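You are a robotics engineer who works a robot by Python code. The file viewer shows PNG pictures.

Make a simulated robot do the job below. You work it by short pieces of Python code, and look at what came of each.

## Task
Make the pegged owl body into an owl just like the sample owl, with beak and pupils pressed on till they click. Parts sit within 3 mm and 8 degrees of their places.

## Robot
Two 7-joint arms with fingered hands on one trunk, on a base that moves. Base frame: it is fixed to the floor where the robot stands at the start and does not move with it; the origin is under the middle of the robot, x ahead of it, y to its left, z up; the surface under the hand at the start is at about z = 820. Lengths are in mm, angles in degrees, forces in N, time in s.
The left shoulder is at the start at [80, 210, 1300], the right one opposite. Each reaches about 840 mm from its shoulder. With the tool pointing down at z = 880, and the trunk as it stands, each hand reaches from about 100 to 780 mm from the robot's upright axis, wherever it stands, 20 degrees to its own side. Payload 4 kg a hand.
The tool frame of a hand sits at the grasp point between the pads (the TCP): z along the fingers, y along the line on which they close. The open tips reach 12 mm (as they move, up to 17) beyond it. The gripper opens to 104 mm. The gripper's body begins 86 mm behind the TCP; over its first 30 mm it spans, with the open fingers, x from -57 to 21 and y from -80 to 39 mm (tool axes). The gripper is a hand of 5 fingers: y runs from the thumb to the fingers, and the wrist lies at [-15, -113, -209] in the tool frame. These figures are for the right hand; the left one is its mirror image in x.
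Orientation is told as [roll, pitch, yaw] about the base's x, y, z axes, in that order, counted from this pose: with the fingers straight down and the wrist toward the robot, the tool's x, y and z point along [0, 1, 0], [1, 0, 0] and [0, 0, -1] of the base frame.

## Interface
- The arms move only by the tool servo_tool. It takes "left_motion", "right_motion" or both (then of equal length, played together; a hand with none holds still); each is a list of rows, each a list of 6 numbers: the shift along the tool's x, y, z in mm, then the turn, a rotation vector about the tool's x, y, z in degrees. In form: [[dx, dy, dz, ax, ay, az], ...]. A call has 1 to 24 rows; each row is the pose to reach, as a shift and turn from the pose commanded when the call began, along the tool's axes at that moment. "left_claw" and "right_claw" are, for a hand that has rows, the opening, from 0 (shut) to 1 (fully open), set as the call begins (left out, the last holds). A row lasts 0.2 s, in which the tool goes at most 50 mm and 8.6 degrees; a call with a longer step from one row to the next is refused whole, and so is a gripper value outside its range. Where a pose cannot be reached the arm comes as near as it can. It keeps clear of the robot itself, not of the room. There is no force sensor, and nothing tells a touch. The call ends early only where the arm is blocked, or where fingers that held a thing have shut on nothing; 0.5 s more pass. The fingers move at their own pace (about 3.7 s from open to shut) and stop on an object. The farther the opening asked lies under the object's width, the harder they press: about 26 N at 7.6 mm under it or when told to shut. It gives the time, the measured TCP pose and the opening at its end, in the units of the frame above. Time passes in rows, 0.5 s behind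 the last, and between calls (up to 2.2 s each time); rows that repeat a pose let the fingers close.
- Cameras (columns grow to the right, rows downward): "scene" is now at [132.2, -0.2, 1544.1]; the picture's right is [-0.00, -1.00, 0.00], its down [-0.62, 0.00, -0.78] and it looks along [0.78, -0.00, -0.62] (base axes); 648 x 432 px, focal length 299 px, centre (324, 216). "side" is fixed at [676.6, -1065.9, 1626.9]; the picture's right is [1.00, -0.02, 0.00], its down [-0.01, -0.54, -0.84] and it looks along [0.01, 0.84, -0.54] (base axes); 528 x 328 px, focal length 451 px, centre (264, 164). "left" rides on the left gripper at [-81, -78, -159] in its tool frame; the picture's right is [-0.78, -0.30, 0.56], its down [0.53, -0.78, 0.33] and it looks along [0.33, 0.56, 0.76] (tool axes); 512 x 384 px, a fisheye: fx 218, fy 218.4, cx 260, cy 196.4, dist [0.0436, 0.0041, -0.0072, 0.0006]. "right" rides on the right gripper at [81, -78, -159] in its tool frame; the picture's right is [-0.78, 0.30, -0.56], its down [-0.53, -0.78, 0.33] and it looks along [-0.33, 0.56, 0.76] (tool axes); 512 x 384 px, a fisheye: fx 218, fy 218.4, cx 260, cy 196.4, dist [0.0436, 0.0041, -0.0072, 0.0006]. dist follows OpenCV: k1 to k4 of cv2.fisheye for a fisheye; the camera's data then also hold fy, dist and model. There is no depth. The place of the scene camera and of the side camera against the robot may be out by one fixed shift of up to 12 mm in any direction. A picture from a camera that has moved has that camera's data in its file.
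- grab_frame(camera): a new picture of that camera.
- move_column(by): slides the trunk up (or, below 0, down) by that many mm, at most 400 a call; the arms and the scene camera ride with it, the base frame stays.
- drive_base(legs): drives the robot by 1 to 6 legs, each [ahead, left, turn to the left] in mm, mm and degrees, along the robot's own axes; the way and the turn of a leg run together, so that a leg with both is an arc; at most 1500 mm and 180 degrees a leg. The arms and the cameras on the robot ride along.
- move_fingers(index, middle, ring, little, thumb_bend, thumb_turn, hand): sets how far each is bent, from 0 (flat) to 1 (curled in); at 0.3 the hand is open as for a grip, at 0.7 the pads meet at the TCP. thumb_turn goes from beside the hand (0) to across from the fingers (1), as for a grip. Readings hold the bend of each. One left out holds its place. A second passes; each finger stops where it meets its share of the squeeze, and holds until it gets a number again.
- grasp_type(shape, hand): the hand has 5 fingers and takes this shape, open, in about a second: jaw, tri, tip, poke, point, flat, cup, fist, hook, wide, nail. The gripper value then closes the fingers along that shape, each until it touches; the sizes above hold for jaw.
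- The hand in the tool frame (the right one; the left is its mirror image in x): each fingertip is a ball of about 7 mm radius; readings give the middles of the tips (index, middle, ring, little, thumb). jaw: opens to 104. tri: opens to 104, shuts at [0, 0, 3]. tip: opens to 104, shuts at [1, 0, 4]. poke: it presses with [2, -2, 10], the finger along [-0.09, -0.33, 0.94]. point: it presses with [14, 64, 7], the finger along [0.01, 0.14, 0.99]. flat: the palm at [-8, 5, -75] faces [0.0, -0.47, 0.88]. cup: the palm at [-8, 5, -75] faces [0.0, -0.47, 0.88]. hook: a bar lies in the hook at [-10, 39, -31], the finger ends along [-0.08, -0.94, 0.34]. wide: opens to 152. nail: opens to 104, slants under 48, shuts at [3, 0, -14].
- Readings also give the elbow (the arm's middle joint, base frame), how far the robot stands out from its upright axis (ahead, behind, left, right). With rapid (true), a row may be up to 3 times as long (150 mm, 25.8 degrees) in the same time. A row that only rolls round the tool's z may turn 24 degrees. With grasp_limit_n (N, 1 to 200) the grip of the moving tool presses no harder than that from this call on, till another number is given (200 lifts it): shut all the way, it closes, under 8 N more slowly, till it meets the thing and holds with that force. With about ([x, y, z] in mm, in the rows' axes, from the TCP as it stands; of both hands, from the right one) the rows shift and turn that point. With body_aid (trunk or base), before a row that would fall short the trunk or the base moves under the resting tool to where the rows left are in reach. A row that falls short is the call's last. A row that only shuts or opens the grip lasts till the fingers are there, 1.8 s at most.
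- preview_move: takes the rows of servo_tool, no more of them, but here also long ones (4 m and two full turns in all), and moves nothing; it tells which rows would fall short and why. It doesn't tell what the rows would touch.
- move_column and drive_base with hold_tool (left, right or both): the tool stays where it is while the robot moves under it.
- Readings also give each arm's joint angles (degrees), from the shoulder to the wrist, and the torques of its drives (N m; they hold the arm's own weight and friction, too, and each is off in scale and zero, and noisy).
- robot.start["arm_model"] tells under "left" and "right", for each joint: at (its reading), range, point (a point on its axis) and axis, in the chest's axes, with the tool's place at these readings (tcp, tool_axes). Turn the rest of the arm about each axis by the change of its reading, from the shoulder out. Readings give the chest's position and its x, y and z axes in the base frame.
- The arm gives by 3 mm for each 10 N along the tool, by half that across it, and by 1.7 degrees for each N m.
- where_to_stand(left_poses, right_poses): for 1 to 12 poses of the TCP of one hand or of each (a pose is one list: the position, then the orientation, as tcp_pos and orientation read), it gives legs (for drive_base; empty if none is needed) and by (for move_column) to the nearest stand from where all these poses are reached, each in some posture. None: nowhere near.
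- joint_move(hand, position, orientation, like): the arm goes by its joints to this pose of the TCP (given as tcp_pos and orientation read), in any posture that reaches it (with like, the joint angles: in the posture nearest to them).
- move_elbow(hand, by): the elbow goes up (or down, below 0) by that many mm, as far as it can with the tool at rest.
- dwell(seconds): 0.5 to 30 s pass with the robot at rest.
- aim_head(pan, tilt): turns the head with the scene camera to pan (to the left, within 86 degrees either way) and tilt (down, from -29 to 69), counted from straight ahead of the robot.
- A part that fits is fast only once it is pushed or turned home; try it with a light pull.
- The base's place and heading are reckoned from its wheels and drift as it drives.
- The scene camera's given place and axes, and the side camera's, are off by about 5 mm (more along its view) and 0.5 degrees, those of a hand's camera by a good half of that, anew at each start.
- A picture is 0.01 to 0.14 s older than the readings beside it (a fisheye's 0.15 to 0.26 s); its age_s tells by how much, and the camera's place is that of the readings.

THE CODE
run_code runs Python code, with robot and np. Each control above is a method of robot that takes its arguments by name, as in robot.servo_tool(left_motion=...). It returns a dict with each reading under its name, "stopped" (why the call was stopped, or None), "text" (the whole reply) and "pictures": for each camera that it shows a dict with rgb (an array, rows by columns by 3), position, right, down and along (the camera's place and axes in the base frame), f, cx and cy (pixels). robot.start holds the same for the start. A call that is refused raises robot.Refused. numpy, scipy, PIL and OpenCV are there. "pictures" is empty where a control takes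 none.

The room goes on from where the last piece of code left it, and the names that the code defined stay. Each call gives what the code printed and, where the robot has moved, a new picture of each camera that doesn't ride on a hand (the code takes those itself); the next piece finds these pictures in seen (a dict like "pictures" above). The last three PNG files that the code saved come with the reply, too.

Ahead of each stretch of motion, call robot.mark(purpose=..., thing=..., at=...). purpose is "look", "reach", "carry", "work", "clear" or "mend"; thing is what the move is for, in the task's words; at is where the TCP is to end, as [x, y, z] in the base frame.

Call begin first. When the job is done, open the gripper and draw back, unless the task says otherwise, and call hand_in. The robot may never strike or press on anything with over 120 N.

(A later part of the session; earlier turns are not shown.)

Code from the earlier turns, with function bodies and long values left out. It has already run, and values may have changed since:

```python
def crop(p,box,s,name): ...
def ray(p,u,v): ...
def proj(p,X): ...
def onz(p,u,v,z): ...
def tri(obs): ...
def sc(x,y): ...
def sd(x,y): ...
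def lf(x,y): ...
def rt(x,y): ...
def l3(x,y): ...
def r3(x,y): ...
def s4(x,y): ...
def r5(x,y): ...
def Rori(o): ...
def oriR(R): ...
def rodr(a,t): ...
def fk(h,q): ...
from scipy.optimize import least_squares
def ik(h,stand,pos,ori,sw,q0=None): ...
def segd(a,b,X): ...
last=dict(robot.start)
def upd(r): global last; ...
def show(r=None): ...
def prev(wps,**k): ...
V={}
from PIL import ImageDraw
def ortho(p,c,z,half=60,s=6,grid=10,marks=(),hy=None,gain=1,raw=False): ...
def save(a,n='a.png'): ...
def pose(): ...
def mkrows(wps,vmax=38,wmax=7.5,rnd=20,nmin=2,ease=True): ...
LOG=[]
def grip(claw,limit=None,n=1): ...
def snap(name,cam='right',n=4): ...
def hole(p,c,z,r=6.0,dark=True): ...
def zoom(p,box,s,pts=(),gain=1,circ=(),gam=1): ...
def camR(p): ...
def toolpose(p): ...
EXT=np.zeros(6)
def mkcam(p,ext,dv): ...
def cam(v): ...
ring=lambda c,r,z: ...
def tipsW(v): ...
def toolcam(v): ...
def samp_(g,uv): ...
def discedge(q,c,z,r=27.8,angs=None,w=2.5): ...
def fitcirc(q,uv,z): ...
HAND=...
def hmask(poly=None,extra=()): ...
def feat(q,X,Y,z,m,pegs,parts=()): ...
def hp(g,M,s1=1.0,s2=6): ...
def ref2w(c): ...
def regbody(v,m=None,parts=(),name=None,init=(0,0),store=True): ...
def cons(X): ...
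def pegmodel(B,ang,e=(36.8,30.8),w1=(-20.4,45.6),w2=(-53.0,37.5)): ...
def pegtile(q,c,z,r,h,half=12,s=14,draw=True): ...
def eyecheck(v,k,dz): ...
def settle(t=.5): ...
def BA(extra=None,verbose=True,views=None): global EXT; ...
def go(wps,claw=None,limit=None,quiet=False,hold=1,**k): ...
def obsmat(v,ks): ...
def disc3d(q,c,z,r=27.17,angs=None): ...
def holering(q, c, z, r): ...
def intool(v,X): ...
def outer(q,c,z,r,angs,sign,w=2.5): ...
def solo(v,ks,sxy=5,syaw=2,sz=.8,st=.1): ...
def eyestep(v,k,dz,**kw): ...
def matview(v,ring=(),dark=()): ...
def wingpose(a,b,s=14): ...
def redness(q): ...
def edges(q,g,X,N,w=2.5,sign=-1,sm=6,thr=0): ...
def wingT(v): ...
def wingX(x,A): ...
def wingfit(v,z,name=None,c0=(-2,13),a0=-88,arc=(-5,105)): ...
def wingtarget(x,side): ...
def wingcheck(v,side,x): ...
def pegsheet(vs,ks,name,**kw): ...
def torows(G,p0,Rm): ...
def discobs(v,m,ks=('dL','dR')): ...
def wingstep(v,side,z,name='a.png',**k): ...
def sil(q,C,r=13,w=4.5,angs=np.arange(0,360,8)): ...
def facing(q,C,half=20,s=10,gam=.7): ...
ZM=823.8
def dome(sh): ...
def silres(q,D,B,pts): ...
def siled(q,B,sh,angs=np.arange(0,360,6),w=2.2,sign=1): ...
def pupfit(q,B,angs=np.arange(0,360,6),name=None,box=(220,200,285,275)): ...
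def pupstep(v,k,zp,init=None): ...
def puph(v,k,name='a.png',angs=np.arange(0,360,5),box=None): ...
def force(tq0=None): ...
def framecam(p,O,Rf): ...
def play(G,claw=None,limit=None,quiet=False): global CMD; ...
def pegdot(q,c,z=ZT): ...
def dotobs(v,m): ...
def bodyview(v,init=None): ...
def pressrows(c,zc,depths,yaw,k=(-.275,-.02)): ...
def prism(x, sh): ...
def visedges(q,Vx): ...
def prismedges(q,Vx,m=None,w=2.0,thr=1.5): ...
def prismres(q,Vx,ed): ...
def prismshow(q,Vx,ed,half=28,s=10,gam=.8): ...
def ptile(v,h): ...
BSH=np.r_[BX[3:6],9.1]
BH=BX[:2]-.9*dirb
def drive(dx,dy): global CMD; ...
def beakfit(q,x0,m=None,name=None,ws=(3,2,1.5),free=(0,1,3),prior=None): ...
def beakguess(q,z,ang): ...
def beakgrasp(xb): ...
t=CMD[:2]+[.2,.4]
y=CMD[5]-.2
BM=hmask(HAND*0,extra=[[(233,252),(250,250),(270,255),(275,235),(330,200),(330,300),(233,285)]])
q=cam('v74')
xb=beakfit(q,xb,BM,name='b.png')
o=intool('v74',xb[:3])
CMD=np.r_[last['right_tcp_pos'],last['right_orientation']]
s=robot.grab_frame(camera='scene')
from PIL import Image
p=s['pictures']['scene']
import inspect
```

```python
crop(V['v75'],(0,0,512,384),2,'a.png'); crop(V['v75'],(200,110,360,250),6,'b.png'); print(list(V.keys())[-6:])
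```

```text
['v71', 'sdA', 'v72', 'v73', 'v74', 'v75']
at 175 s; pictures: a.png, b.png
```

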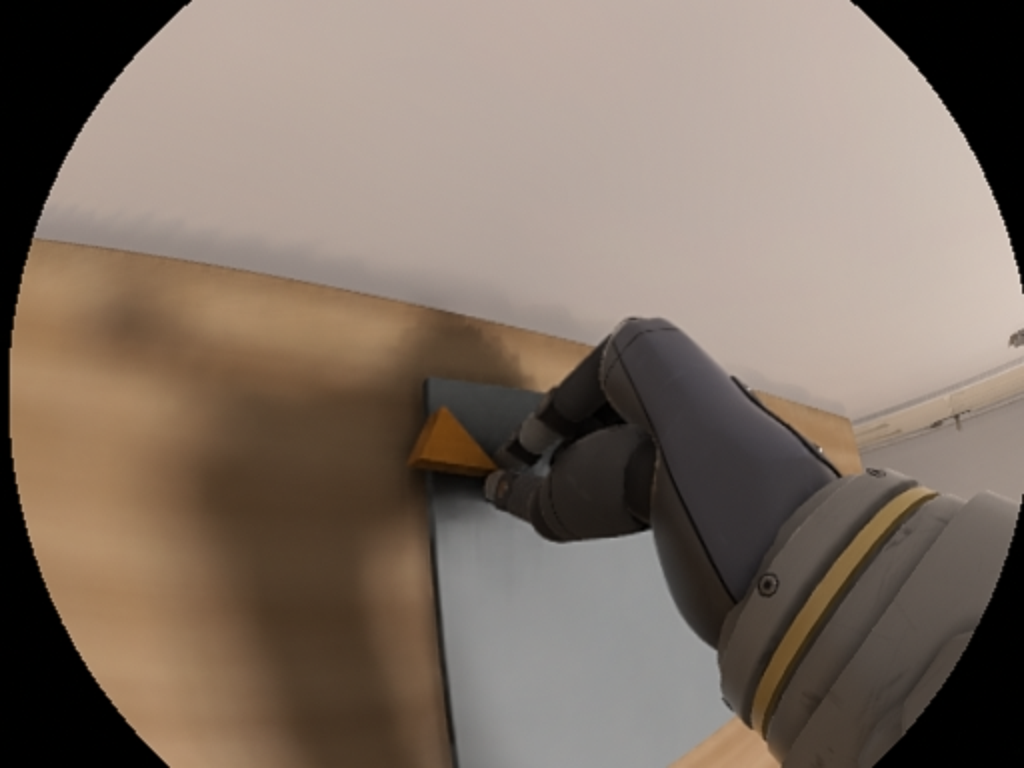

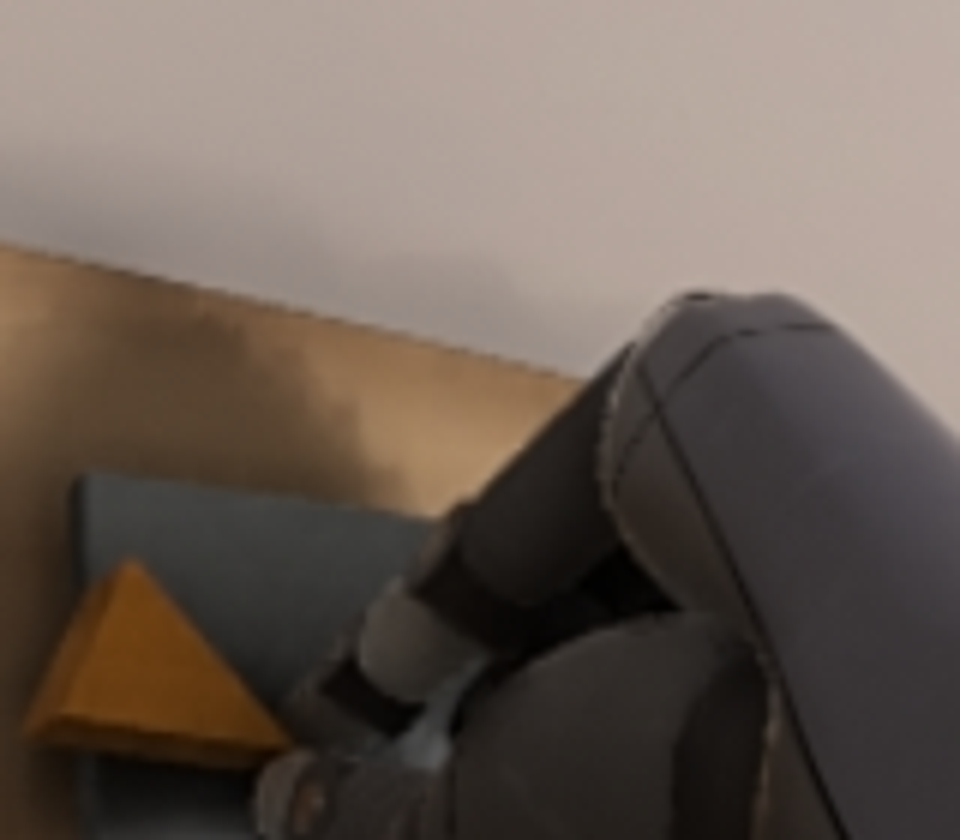

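```python
q=cam('v75')
for uv in [(200+132/6-.5,110+558/6-.5),(200+22/6-.5,110+737/6-.5),(200+65/6-.5,110+712/6-.5),(200+290/6-.5,110+745/6-.5)]:
    print(onz(q,*uv,840.3),onz(q,*uv,823.8))
print('mat corner',onz(q,200+85/6,110+475/6,823.8),onz(q,218,260,823.8),onz(q,226,370,823.8))
save(zoom(q,(195,190,275,260),14,gam=.6),'a.png')
print(q['T'])
```

```text
[1030.41  279.92  840.3 ] [1036.12  271.97  823.8 ]
[1004.52  298.24  840.3 ] [1007.59  292.14  823.8 ]
[1007.94  291.84  840.3 ] [1011.36  285.09  823.8 ]
[1003.03  256.9   840.3 ] [1005.95  246.6   823.8 ]
mat corner [1048.98  278.69  823.8 ] [982.88 280.38 823.8 ] [884.21 286.29 823.8 ]
[1000.96  247.34  842.92]
at 175 s; pictures: a.png
```

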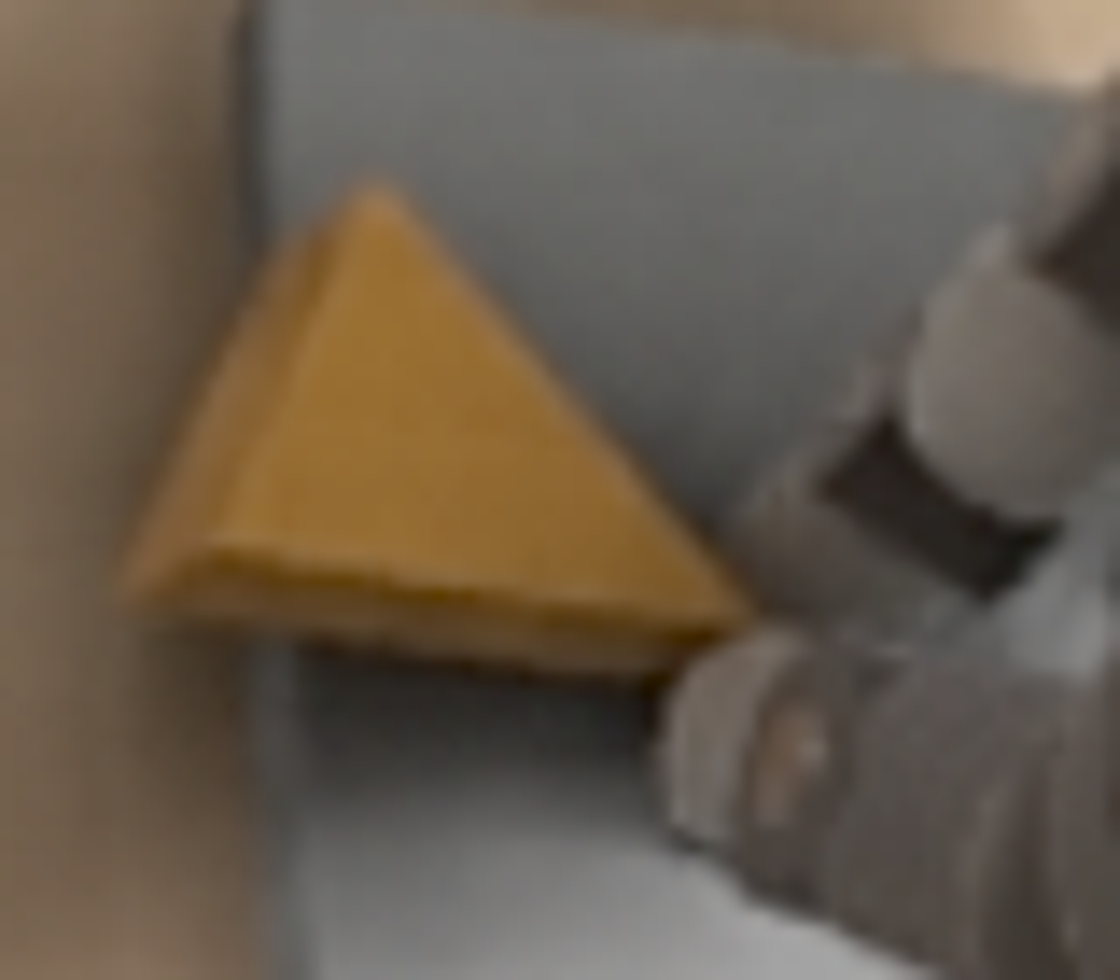

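```python
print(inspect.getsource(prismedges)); print(type(BM), getattr(BM,'shape',None), BM.dtype, BM.mean())
m=np.zeros((384,512),np.uint8)
import cv2
cv2.fillPoly(m,[np.array([[240,238],[246,232],[247,226],[270,210],[290,260],[240,260]])],1)
print(BM[10,10],BM[250,280])
BM2=(m>0) if not BM[10,10] else (m==0)
xb2=beakfit(q,[1015,278.2,823.8,-119,0,0],BM2,'a.png')
xb2t=beakfit(q,xb2,BM2,'b.png',free=(0,1,3,4,5))
print(prism(xb2,BSH))
```

```text
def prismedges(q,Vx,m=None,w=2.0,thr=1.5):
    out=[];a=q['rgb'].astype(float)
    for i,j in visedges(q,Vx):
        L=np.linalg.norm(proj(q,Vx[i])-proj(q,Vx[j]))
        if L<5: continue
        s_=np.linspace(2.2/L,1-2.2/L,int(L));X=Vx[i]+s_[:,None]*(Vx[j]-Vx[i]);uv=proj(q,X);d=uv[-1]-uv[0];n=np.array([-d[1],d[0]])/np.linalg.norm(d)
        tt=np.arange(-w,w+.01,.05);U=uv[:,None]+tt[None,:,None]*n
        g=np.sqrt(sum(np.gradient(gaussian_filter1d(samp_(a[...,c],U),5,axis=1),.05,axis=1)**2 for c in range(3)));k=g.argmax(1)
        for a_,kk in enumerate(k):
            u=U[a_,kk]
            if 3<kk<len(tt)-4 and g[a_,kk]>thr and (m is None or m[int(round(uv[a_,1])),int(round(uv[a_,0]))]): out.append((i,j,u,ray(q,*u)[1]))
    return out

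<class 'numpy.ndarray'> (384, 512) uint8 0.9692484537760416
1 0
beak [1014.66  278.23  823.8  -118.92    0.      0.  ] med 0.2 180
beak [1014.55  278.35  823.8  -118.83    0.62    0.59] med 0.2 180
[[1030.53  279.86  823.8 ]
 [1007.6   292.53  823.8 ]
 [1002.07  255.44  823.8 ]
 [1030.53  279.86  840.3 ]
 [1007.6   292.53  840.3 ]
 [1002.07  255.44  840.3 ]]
at 175 s; pictures: a.png, b.png
```

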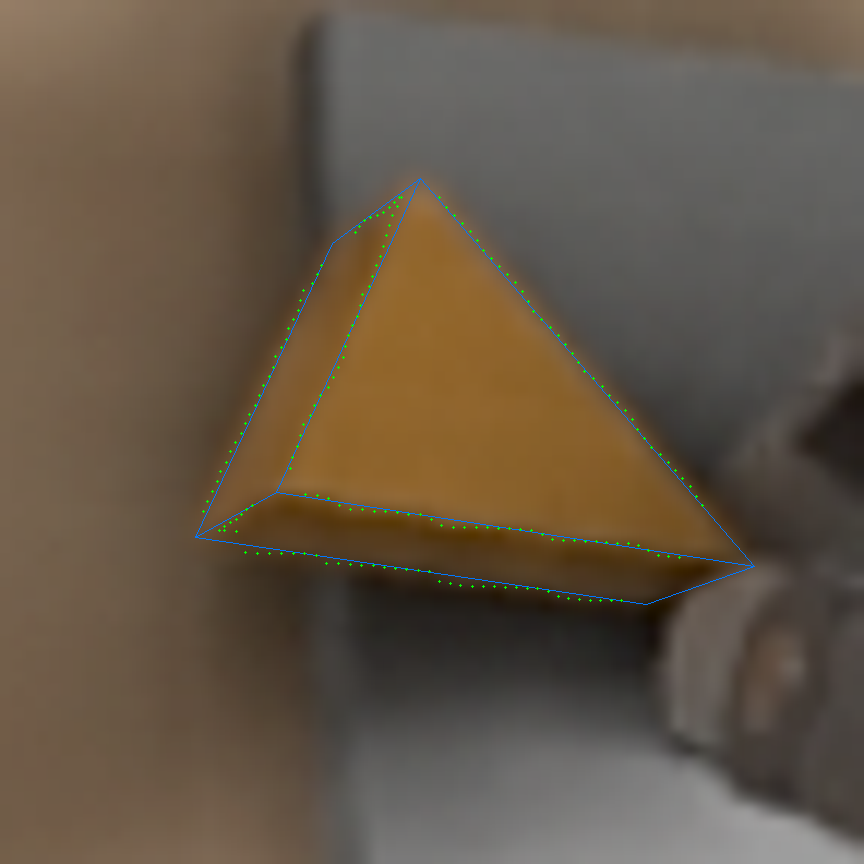

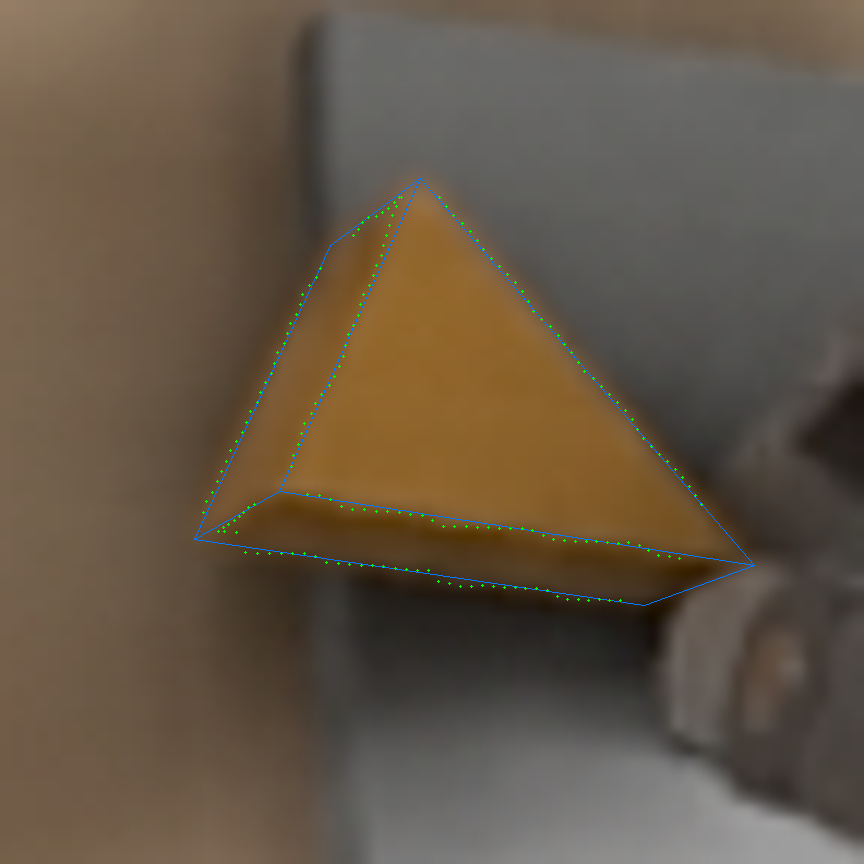

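```python
seenw=set()
for c_,m_,r in LOG:
    k=(r['right_shape'],round(r['right_gripper_width']/2))
    if k in seenw: continue
    seenw.add(k);t=r['right_fingertips']
    print(round(r['time'],1),r['right_shape'],r['right_gripper_width'],r['right_bend'],t[0],t[1],t[2],t[4])
for c_,m_,r in LOG[-6:]: print(round(r['time'],1),m_,r['right_gripper_width'],r['right_fingertips'][0],r['right_fingertips'][4])
for uv in [(50,123),(150,140),(215,153),(290,171)]: print(onz(q,*uv,820))
crop(V['v74'],(190,150,350,290),6,'a.png')
```

```text
12.0 tri 72.5 [0.42, 0.42, 0.95, 0.96, 0.42, 0.99] [9.4, 42.7, 4.1] [-8.8, 43.1, 3.9] [-24.6, -6.9, -54.8] [-0.4, -44.3, 3.1]
16.8 tri 49.7 [0.51, 0.51, 1.0, 1.0, 0.5, 1.0] [9.2, 31.9, 3.9] [-8.7, 31.7, 4.3] [-24.7, -6.8, -63.4] [-0.1, -34.8, 3.7]
30.5 tri 68.3 [0.44, 0.43, 0.97, 0.97, 0.45, 0.99] [9.6, 40.5, 3.7] [-9.2, 42.6, 3.0] [-25.4, -6.0, -58.1] [0.0, -41.8, 2.9]
34.0 tri 74.5 [0.42, 0.42, 0.95, 0.96, 0.42, 0.99] [8.3, 44.0, 3.9] [-8.5, 44.3, 3.8] [-24.8, -6.7, -56.0] [0.2, -43.4, 3.1]
36.7 tri 54.6 [0.49, 0.5, 0.95, 0.96, 0.48, 1.0] [8.0, 32.4, 4.7] [-9.1, 34.5, 3.3] [-24.8, -6.7, -56.0] [-0.1, -36.4, 3.5]
43.1 tri 49.0 [0.5, 0.51, 1.0, 1.0, 0.51, 1.0] [8.2, 33.0, 3.5] [-8.9, 31.6, 3.6] [-24.8, -3.1, -64.8] [-1.7, -33.4, 3.2]
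50.6 tri 66.1 [0.45, 0.45, 0.95, 0.96, 0.44, 0.99] [9.4, 39.1, 3.8] [-9.7, 39.9, 4.3] [-25.4, -7.3, -56.5] [0.4, -41.1, 3.1]
53.5 tri 56.2 [0.48, 0.48, 0.95, 0.96, 0.48, 1.0] [9.6, 35.0, 4.1] [-9.9, 35.7, 4.5] [-25.4, -7.3, -56.5] [-0.7, -35.9, 2.6]
55.5 tri 32.6 [0.58, 0.59, 0.99, 1.0, 0.56, 1.0] [10.1, 22.4, 4.4] [-9.3, 22.6, 4.8] [-23.5, -7.0, -62.1] [-0.2, -26.0, 2.7]
68.4 tri 52.8 [0.5, 0.5, 0.95, 0.96, 0.5, 1.0] [9.5, 34.0, 3.9] [-8.6, 32.4, 3.6] [-24.8, -6.6, -55.0] [0.5, -33.7, 2.5]
94.8 tri 16.4 [0.65, 0.64, 0.99, 1.0, 0.61, 1.0] [7.2, 14.6, 3.8] [-8.8, 13.7, 3.5] [-25.3, -7.8, -61.7] [0.1, -19.8, 2.7]
99.5 tri 17.2 [0.65, 0.65, 1.0, 1.0, 0.61, 1.0] [7.9, 13.2, 3.3] [-7.8, 13.9, 4.0] [-24.4, -5.5, -66.4] [0.1, -19.8, 2.7]
103.6 tri 35.3 [0.57, 0.57, 0.96, 0.97, 0.57, 1.0] [8.7, 25.1, 4.1] [-8.9, 25.0, 4.3] [-25.5, -7.0, -56.3] [0.3, -26.2, 3.0]
104.5 tri 34.9 [0.57, 0.57, 0.95, 0.96, 0.57, 1.0] [8.9, 23.6, 3.7] [-9.2, 24.2, 3.2] [-24.8, -7.1, -55.2] [0.3, -26.2, 3.0]
106.4 tri 0.0 [0.71, 0.71, 0.96, 0.97, 0.7, 1.0] [8.5, 4.2, 4.4] [-8.8, 4.2, 3.1] [-24.9, -7.1, -57.1] [0.5, -1.3, 2.1]
118.3 tri 20.6 [0.65, 0.63, 0.99, 1.0, 0.6, 1.0] [8.8, 12.3, 4.2] [-8.6, 16.8, 3.9] [-24.5, -6.0, -61.2] [0.2, -18.7, 1.7]
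119.6 tri 14.7 [0.68, 0.64, 0.99, 1.0, 0.63, 1.0] [8.6, 10.0, 4.0] [-8.3, 14.7, 3.8] [-24.5, -6.0, -61.2] [1.1, -16.3, 3.2]
127.1 tri 38.1 [0.56, 0.57, 0.95, 0.96, 0.55, 1.0] [9.4, 25.7, 4.1] [-9.6, 25.1, 2.8] [-25.0, -6.9, -55.9] [-0.3, -26.8, 3.2]
166.8 tip 32.5 [0.59, 0.94, 0.96, 0.97, 0.57, 1.0] [0.3, 20.7, 4.1] [-8.6, -4.0, -48.1] [-25.2, -7.1, -55.7] [0.2, -22.1, 2.1]
171.1 tip 35.6 [0.56, 0.93, 0.95, 0.96, 0.56, 1.0] [-0.1, 24.4, 4.2] [-8.8, -3.3, -47.1] [-24.6, -7.2, -55.0] [0.0, -25.5, 2.6]
175.3 tip 0.0 [0.7, 0.93, 0.95, 0.96, 0.7, 1.0] [1.5, 4.4, 3.6] [-9.2, -4.5, -47.6] [-25.5, -7.1, -56.1] [-0.4, -8.4, 3.0]
161.2 [ 907.2 -165.8  883.3   -0.1    0.    -5.1] 15.0 [8.6, 10.6, 3.7] [-1.0, -14.5, 1.7]
162.7 [ 906.3 -165.3  881.6   -0.1    0.1   -5. ] 35.4 [7.6, 24.2, 4.3] [-0.1, -26.6, 2.8]
166.8 [973.3 -26.  966.8   0.    0.2 -30.3] 32.5 [0.3, 20.7, 4.1] [0.2, -22.1, 2.1]
171.1 [1001.3  248.1  866.8   -0.1    0.2  -30.2] 35.6 [-0.1, 24.4, 4.2] [0.0, -25.5, 2.6]
172.7 [1002.   247.2  841.8   -0.1    0.2  -30.1] 35.6 [-0.1, 24.4, 4.2] [0.0, -25.5, 2.6]
175.3 [1002.1  247.1  842.    -0.1    0.2  -30.1] 0.0 [1.5, 4.4, 3.6] [-0.4, -8.4, 3.0]
[1098.76  440.69  820.  ]
[1094.12  341.95  820.  ]
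[1091.53  273.97  820.  ]
[1086.43  169.81  820.  ]
at 175 s; pictures: a.png
```

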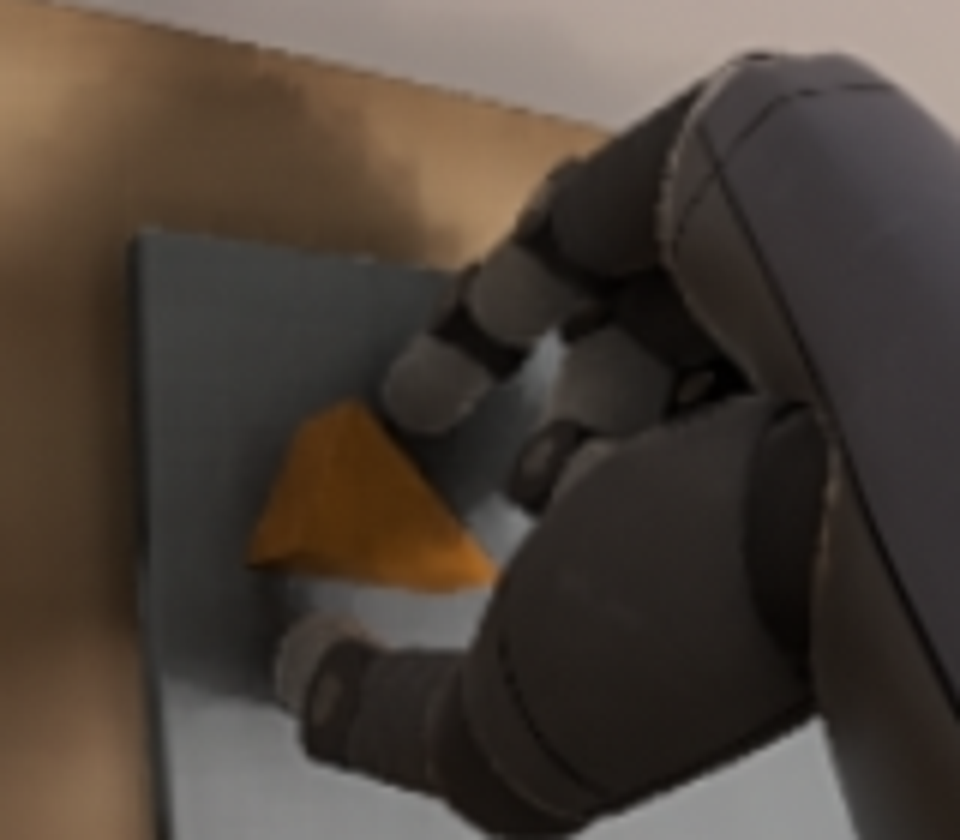

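```python
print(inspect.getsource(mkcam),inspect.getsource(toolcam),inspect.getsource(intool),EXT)
def tipshow(v,tips,box=(200,170,300,270),s=10,dz=0):
    q=cam(v);im=Image.fromarray(zoom(q,box,s,gam=.6));d=ImageDraw.Draw(im)
    for t in tips:
      for dz,col in ((0,(0,255,0)),(4.5,(255,0,0))):
        X=q['T']+q['R']@(np.array(t)+[0,0,dz]);a=X-q['position'];a/=np.linalg.norm(a);e1=np.cross(a,[0,0,1.]);e1/=np.linalg.norm(e1);e2=np.cross(a,e1)
        th=np.linspace(0,6.29,40);U=(proj(q,X+7*(np.cos(th)[:,None]*e1+np.sin(th)[:,None]*e2))+.5-box[:2])*s
        d.line([tuple(u) for u in U],fill=col)
    return np.array(im)
save(tipshow('v74',[[0,24.4,4],[0,-25.7,2.8]]),'a.png')
print(cam('v74')['T'],V['v74']['tcp'],V['v74']['cmd'])
for k in V:
    if 'tcp' in V[k]: print(k,V[k]['tcp'],V[k].get('cmd'),end=' | ')
```

```text
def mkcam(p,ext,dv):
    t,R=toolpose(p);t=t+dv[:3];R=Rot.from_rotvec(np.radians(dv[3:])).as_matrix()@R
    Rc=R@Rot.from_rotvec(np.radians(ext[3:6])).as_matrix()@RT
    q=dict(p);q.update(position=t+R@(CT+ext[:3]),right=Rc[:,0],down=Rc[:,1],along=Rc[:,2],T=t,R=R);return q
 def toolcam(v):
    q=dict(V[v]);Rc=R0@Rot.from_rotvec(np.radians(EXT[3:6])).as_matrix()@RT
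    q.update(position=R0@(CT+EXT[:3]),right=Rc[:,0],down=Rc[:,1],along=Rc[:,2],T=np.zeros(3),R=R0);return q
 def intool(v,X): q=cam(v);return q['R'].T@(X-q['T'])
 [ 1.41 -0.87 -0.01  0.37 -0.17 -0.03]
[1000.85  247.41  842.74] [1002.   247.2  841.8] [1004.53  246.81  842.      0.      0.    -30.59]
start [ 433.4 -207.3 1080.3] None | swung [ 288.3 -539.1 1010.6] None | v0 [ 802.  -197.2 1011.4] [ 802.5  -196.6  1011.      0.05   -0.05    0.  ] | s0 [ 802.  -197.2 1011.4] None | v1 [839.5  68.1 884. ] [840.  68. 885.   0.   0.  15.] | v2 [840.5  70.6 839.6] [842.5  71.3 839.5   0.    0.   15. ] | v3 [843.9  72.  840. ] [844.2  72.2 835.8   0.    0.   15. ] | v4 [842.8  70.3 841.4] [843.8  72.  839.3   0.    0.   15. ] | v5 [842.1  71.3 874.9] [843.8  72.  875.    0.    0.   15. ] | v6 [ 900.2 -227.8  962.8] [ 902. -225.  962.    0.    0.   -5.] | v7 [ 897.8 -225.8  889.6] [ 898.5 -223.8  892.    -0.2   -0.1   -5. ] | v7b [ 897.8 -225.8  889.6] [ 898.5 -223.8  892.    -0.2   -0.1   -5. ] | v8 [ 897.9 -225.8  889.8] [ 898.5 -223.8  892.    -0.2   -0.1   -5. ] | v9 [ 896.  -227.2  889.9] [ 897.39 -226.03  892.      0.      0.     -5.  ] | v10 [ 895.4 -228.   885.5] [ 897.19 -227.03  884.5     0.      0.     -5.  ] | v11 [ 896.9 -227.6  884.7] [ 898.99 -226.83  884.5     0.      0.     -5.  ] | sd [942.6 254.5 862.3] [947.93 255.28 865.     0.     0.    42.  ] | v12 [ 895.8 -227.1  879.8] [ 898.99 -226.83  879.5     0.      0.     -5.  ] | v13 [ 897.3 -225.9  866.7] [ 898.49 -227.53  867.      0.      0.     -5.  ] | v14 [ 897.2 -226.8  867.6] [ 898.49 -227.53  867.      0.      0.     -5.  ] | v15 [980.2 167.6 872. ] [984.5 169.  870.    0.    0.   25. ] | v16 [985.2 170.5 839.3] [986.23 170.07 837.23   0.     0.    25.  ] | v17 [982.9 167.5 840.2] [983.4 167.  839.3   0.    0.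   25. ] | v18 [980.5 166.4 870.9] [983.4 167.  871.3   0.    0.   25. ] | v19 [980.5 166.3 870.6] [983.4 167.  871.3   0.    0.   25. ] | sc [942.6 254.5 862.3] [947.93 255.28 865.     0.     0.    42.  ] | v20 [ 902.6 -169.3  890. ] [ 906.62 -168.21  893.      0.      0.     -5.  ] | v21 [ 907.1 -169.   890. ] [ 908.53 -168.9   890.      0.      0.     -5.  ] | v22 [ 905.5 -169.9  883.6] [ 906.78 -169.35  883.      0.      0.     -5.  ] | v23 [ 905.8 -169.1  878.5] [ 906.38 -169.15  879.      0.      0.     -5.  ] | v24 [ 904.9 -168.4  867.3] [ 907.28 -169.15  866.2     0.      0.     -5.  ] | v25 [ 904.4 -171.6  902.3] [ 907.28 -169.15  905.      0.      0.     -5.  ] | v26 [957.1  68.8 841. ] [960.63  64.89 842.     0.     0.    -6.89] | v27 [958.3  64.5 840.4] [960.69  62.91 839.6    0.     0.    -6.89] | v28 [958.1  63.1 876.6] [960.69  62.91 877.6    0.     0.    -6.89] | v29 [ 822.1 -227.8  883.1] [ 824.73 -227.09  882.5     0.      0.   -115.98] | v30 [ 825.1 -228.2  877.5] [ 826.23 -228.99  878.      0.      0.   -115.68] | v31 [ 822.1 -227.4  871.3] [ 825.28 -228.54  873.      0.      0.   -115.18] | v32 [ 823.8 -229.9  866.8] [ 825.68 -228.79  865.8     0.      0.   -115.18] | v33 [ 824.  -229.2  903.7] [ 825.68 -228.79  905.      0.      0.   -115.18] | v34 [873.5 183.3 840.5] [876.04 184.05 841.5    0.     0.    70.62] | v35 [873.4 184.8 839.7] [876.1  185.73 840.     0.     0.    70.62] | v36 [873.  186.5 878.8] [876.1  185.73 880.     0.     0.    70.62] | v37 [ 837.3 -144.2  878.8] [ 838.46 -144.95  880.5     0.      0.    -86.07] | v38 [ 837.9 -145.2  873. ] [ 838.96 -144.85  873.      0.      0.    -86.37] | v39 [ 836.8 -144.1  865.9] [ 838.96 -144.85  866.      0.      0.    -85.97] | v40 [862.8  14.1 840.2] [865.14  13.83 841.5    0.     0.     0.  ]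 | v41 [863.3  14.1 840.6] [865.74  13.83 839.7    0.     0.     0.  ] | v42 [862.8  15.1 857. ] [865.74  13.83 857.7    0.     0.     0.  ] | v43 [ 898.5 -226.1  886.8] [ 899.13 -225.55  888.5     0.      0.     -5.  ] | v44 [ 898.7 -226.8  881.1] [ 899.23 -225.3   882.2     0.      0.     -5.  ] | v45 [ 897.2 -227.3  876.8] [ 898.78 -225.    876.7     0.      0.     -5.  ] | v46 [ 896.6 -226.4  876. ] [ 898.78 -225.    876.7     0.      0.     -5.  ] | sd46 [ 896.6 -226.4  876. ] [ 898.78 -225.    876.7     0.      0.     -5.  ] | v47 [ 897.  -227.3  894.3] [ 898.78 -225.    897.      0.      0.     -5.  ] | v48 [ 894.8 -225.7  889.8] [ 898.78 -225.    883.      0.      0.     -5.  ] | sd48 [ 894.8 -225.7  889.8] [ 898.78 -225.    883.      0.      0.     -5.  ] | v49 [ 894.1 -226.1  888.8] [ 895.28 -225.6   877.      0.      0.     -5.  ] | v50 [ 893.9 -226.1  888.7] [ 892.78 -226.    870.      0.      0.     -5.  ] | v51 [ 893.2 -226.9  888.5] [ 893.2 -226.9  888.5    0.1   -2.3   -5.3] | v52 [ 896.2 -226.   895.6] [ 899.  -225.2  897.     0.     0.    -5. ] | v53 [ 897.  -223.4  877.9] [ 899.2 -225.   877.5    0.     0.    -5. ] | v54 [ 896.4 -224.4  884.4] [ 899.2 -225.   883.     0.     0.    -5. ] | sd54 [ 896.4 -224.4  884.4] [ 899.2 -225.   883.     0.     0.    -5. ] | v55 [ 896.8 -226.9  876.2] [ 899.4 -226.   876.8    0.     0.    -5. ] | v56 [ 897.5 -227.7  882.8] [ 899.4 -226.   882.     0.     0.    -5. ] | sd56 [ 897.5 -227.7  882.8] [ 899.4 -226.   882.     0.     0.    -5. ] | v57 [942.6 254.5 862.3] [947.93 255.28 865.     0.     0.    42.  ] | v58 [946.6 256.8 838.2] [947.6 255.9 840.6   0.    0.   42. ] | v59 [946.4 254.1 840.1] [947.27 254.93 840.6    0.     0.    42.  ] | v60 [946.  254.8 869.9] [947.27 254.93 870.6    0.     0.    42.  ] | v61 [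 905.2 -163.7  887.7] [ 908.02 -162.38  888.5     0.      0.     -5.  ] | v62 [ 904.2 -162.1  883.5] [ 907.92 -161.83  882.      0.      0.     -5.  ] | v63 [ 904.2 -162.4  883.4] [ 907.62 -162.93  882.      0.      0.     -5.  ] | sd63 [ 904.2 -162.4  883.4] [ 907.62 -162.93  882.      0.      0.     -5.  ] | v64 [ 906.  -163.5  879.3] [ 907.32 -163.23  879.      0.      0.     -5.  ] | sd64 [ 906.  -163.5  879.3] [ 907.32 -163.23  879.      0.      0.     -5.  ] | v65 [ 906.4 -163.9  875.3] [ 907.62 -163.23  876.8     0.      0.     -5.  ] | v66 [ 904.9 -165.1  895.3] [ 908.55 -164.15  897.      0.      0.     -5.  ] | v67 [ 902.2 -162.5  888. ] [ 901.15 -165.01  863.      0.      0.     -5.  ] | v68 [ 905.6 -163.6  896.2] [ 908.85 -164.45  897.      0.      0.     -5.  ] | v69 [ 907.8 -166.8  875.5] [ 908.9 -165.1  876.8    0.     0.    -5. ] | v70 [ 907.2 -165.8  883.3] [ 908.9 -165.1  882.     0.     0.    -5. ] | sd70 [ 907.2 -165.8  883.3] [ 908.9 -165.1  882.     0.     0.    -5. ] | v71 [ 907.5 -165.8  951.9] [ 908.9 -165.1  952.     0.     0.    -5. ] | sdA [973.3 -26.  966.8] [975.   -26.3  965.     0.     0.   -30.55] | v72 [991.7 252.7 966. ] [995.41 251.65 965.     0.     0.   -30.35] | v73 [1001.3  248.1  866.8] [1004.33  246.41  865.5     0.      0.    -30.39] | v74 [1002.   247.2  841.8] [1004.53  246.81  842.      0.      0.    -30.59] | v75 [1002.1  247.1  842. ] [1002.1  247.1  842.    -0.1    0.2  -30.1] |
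at 175 s; pictures: a.png
```

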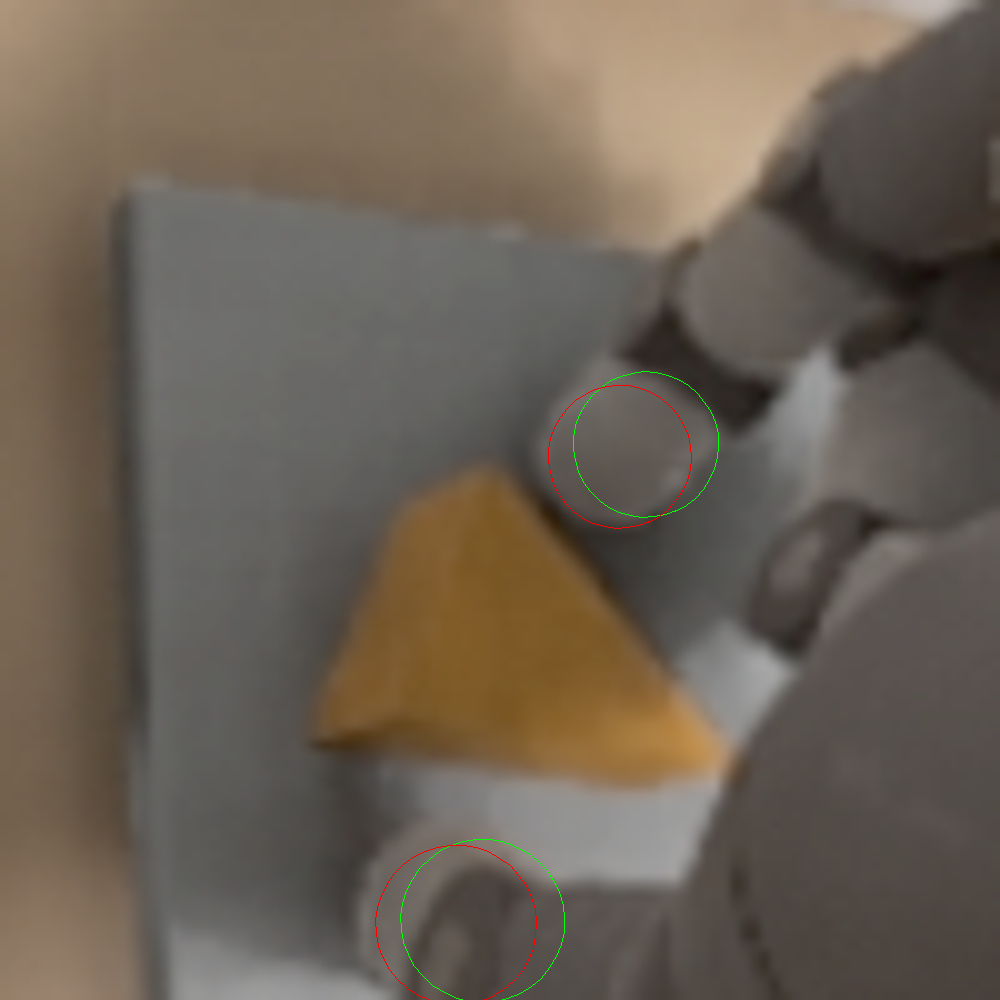

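```python
def beakgrip(x,th=7.,r=7.3):
    P=prism(x,BSH);A=P[0,:2];yaw=x[3]+110.4+th;e=lambda a:np.array([np.cos(np.radians(a)),np.sin(np.radians(a))])
    n1,n2,n0=e(69.6-th),e(-40.8-th),e(180-th)
    f,l0=np.linalg.solve(np.array([n1,n2]),[r-8.8*n1[1],r+8.8*n2[1]])
    ft=(24.55+7.5-l0*n0[1])/n0[0]
    return A+((f+ft)/2+.5)*e(yaw)+l0*e(yaw+90),yaw,f-ft-15
g,yw,wd=beakgrip(xb2);print(g,yw,wd)
print(prev([([1002,246,864],-29),([999,262,870],-15),([g[0]+3,g[1],866],yw),([g[0]+3,g[1],844],yw)]))
robot.mark(purpose='mend',thing='beak',at=[float(g[0]),float(g[1]),844.5])
go([([1002,246,864],-29),([998,260,870],-17)],claw=.35,limit=7,vmax=16,wmax=5,rnd=5,hold=0)
r=upd(robot.grasp_type(shape='tri',hand='right'));show(r)
```

```text
[1014.99  279.52] -1.5197951592683694 17.717311093813983
every row is in reach
right fingertips at the last pose, as now bent (base frame): [[1021.0, 282.0, 841.0], [1012.0, 271.0, 893.0], [1009.0, 255.0, 901.0], [1008.0, 243.0, 907.0], [1009.0, 280.0, 842.0]]
t 176.8 stop None pos [996.6, 260.6, 870.3] ori [-0.2, -0.1, -16.8] w 36.5 elbow [588.8, 225.4, 1120.6] q [24.1, 36.6, 15.4, 43.4, -31.5, -47.4, 37.8] tq [0.93, 18.36, -0.83, 6.18, -0.4, 0.87, 0.06] chest [234.7, 257.5, 1369.3]
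  cmd [998. 260. 870.   0.   0. -17.] err [-1.4  0.6  0.3 -0.2 -0.1  0.2] tips [[-0.1, 25.0, 4.4], [-9.2, -3.9, -47.4], [0.0, -26.0, 2.9]]
t 177.7 stop None pos [996.9, 260.3, 870.3] ori [-0.2, -0.1, -17.0] w 96.8 elbow [588.8, 225.4, 1120.6] q [24.2, 36.6, 15.4, 43.4, -31.5, -47.4, 37.8] tq [0.44, 19.0, -0.7, 5.95, -0.49, 0.78, 0.07] chest [234.7, 257.5, 1369.3]
at 178 s; pictures: scene, side
```

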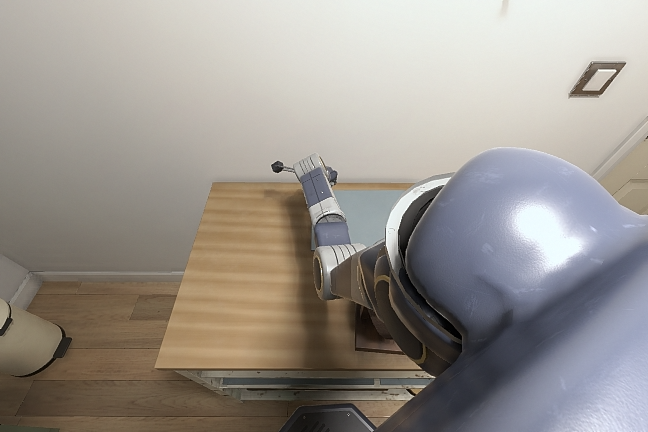

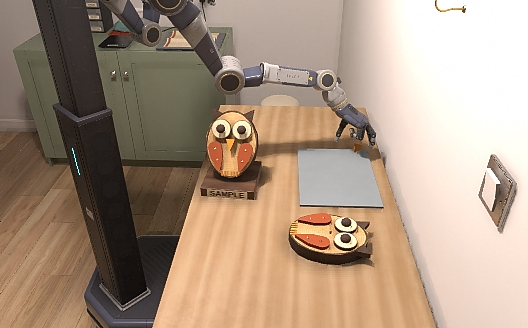

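```python
tgt=np.r_[g[0]+2.8,g[1]+0.2,864,0,0,yw]
s_=np.linspace(0,1,13)[1:];s_=s_*s_*(3-2*s_)
play(CMD+s_[:,None]*(tgt-CMD),claw=.33,limit=9)
snap('v76');q=cam('v76');print(q['T'])
save(tipshow('v76',[last['right_fingertips'][i] for i in (0,1,4)]),'b.png')
xb3=beakfit(q,xb2,None,'a.png');print(beakgrip(xb3))
```

```text
t 182.5 stop None pos [1017.4, 279.2, 865.1] ori [0.2, 0.0, -1.5] w 34.1 elbow [607.7, 222.7, 1128.3] q [27.8, 40.5, 14.2, 36.0, -19.0, -39.5, 15.9] tq [0.67, 20.4, -0.56, 5.97, -0.11, 0.98, 0.05] chest [234.8, 257.4, 1369.3]
  cmd [1017.79  279.72  864.      0.      0.     -1.52] err [-0.39 -0.52  1.1   0.2   0.    0.02] tips [[7.4, 24.0, 4.6], [-9.8, 23.3, 3.5], [-0.2, -25.1, 2.7]]
[1017.72  279.53  864.81]
beak [1014.81  279.49  823.8  -117.65    0.      0.  ] med 0.29 121
(array([1015.1 ,  280.79]), np.float64(-0.24919158731756852), np.float64(17.717311093813983))
at 183 s; pictures: scene, side, b.png, a.png
```

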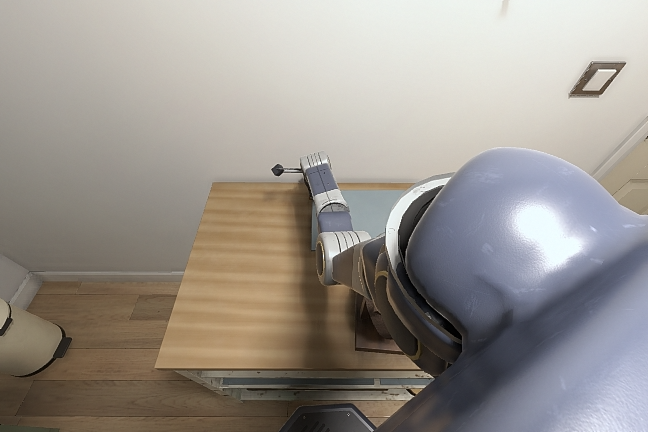

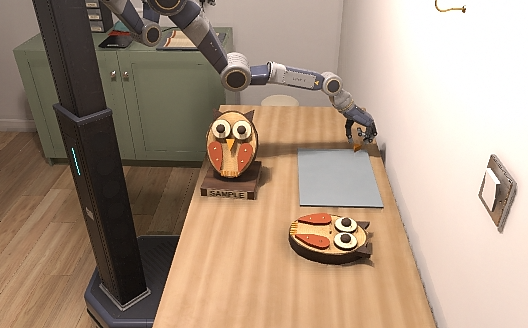

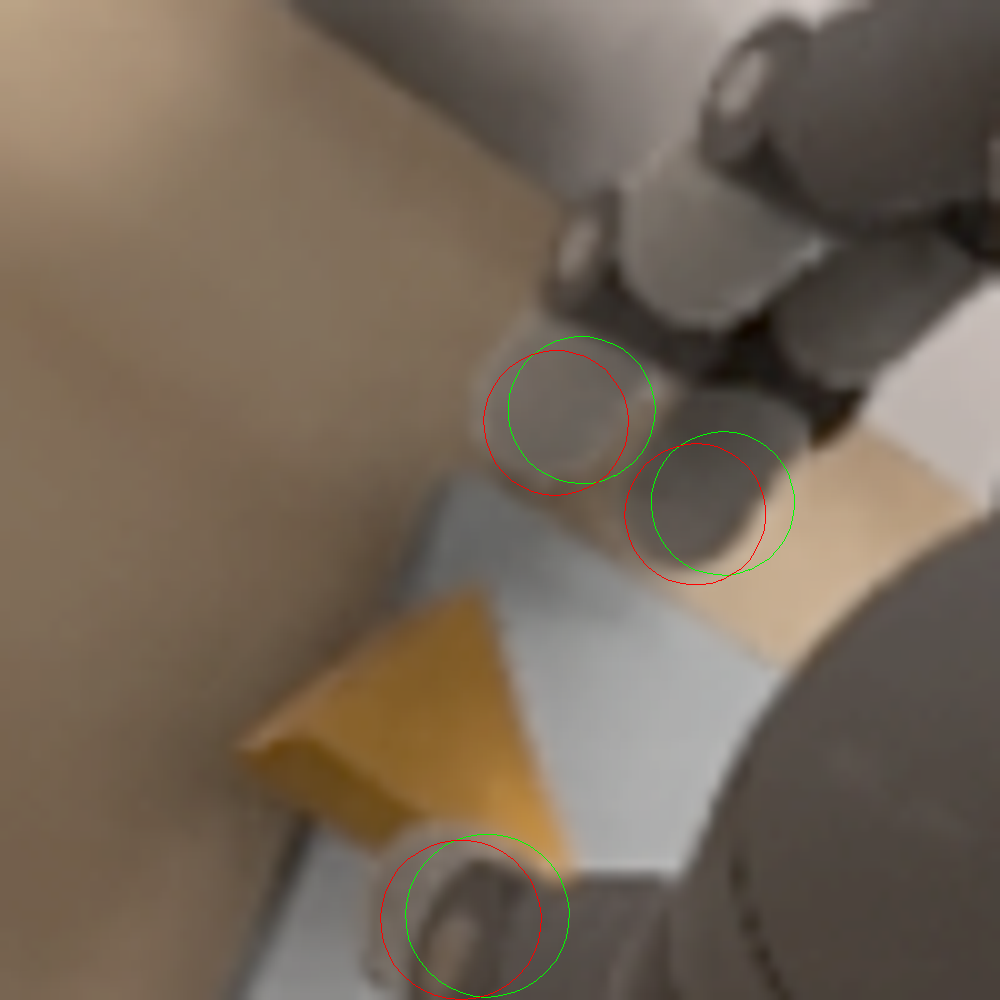

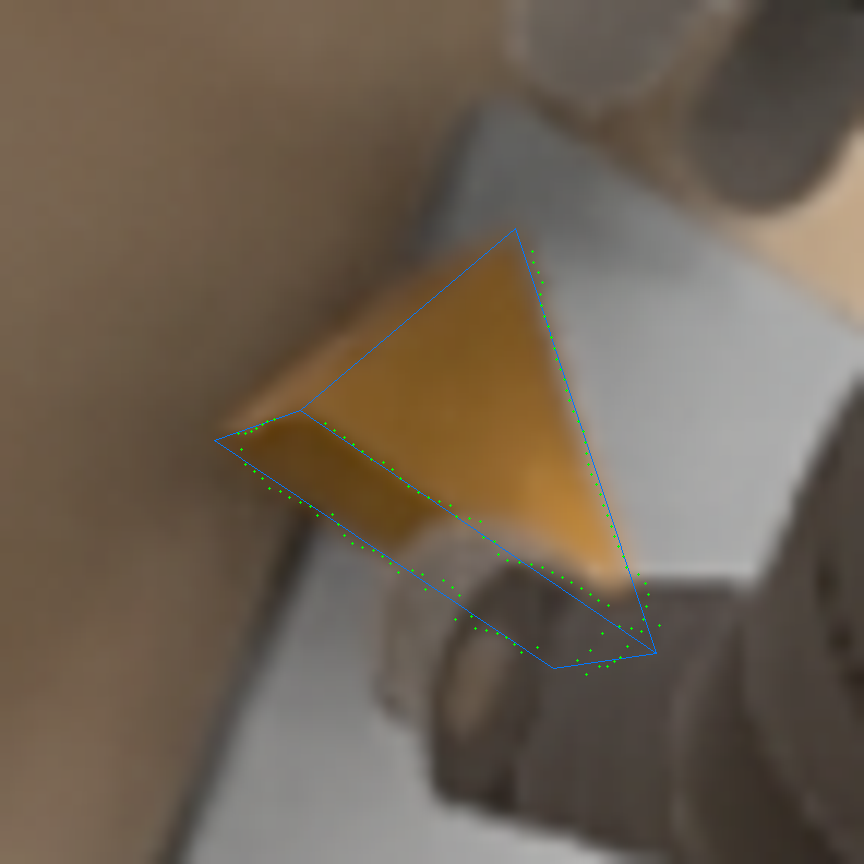

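```python
ims=[zoom(V[k],(225,180,305,260),6,gam=.6) for k in ['v76','v40','v57','v58','v71','v1']]
save(np.vstack([np.hstack(ims[:3]),np.hstack(ims[3:])]),'a.png')
m=np.ones((384,512),np.uint8);cv2.fillPoly(m,[np.array([[234,262],[236,253],[244,249],[253,252],[258,255],[275,255],[275,280],[234,280]])],0)
xb3=beakfit(q,xb2,m,'b.png',prior=[1.5,1.5,.5]);print(beakgrip(xb3))
```

```text
beak [1014.54  279.2   823.8  -119.08    0.      0.  ] med 0.19 61
(array([1014.87,  280.5 ]), np.float64(-1.6783533920508091), np.float64(17.717311093813983))
at 183 s; pictures: a.png, b.png
```

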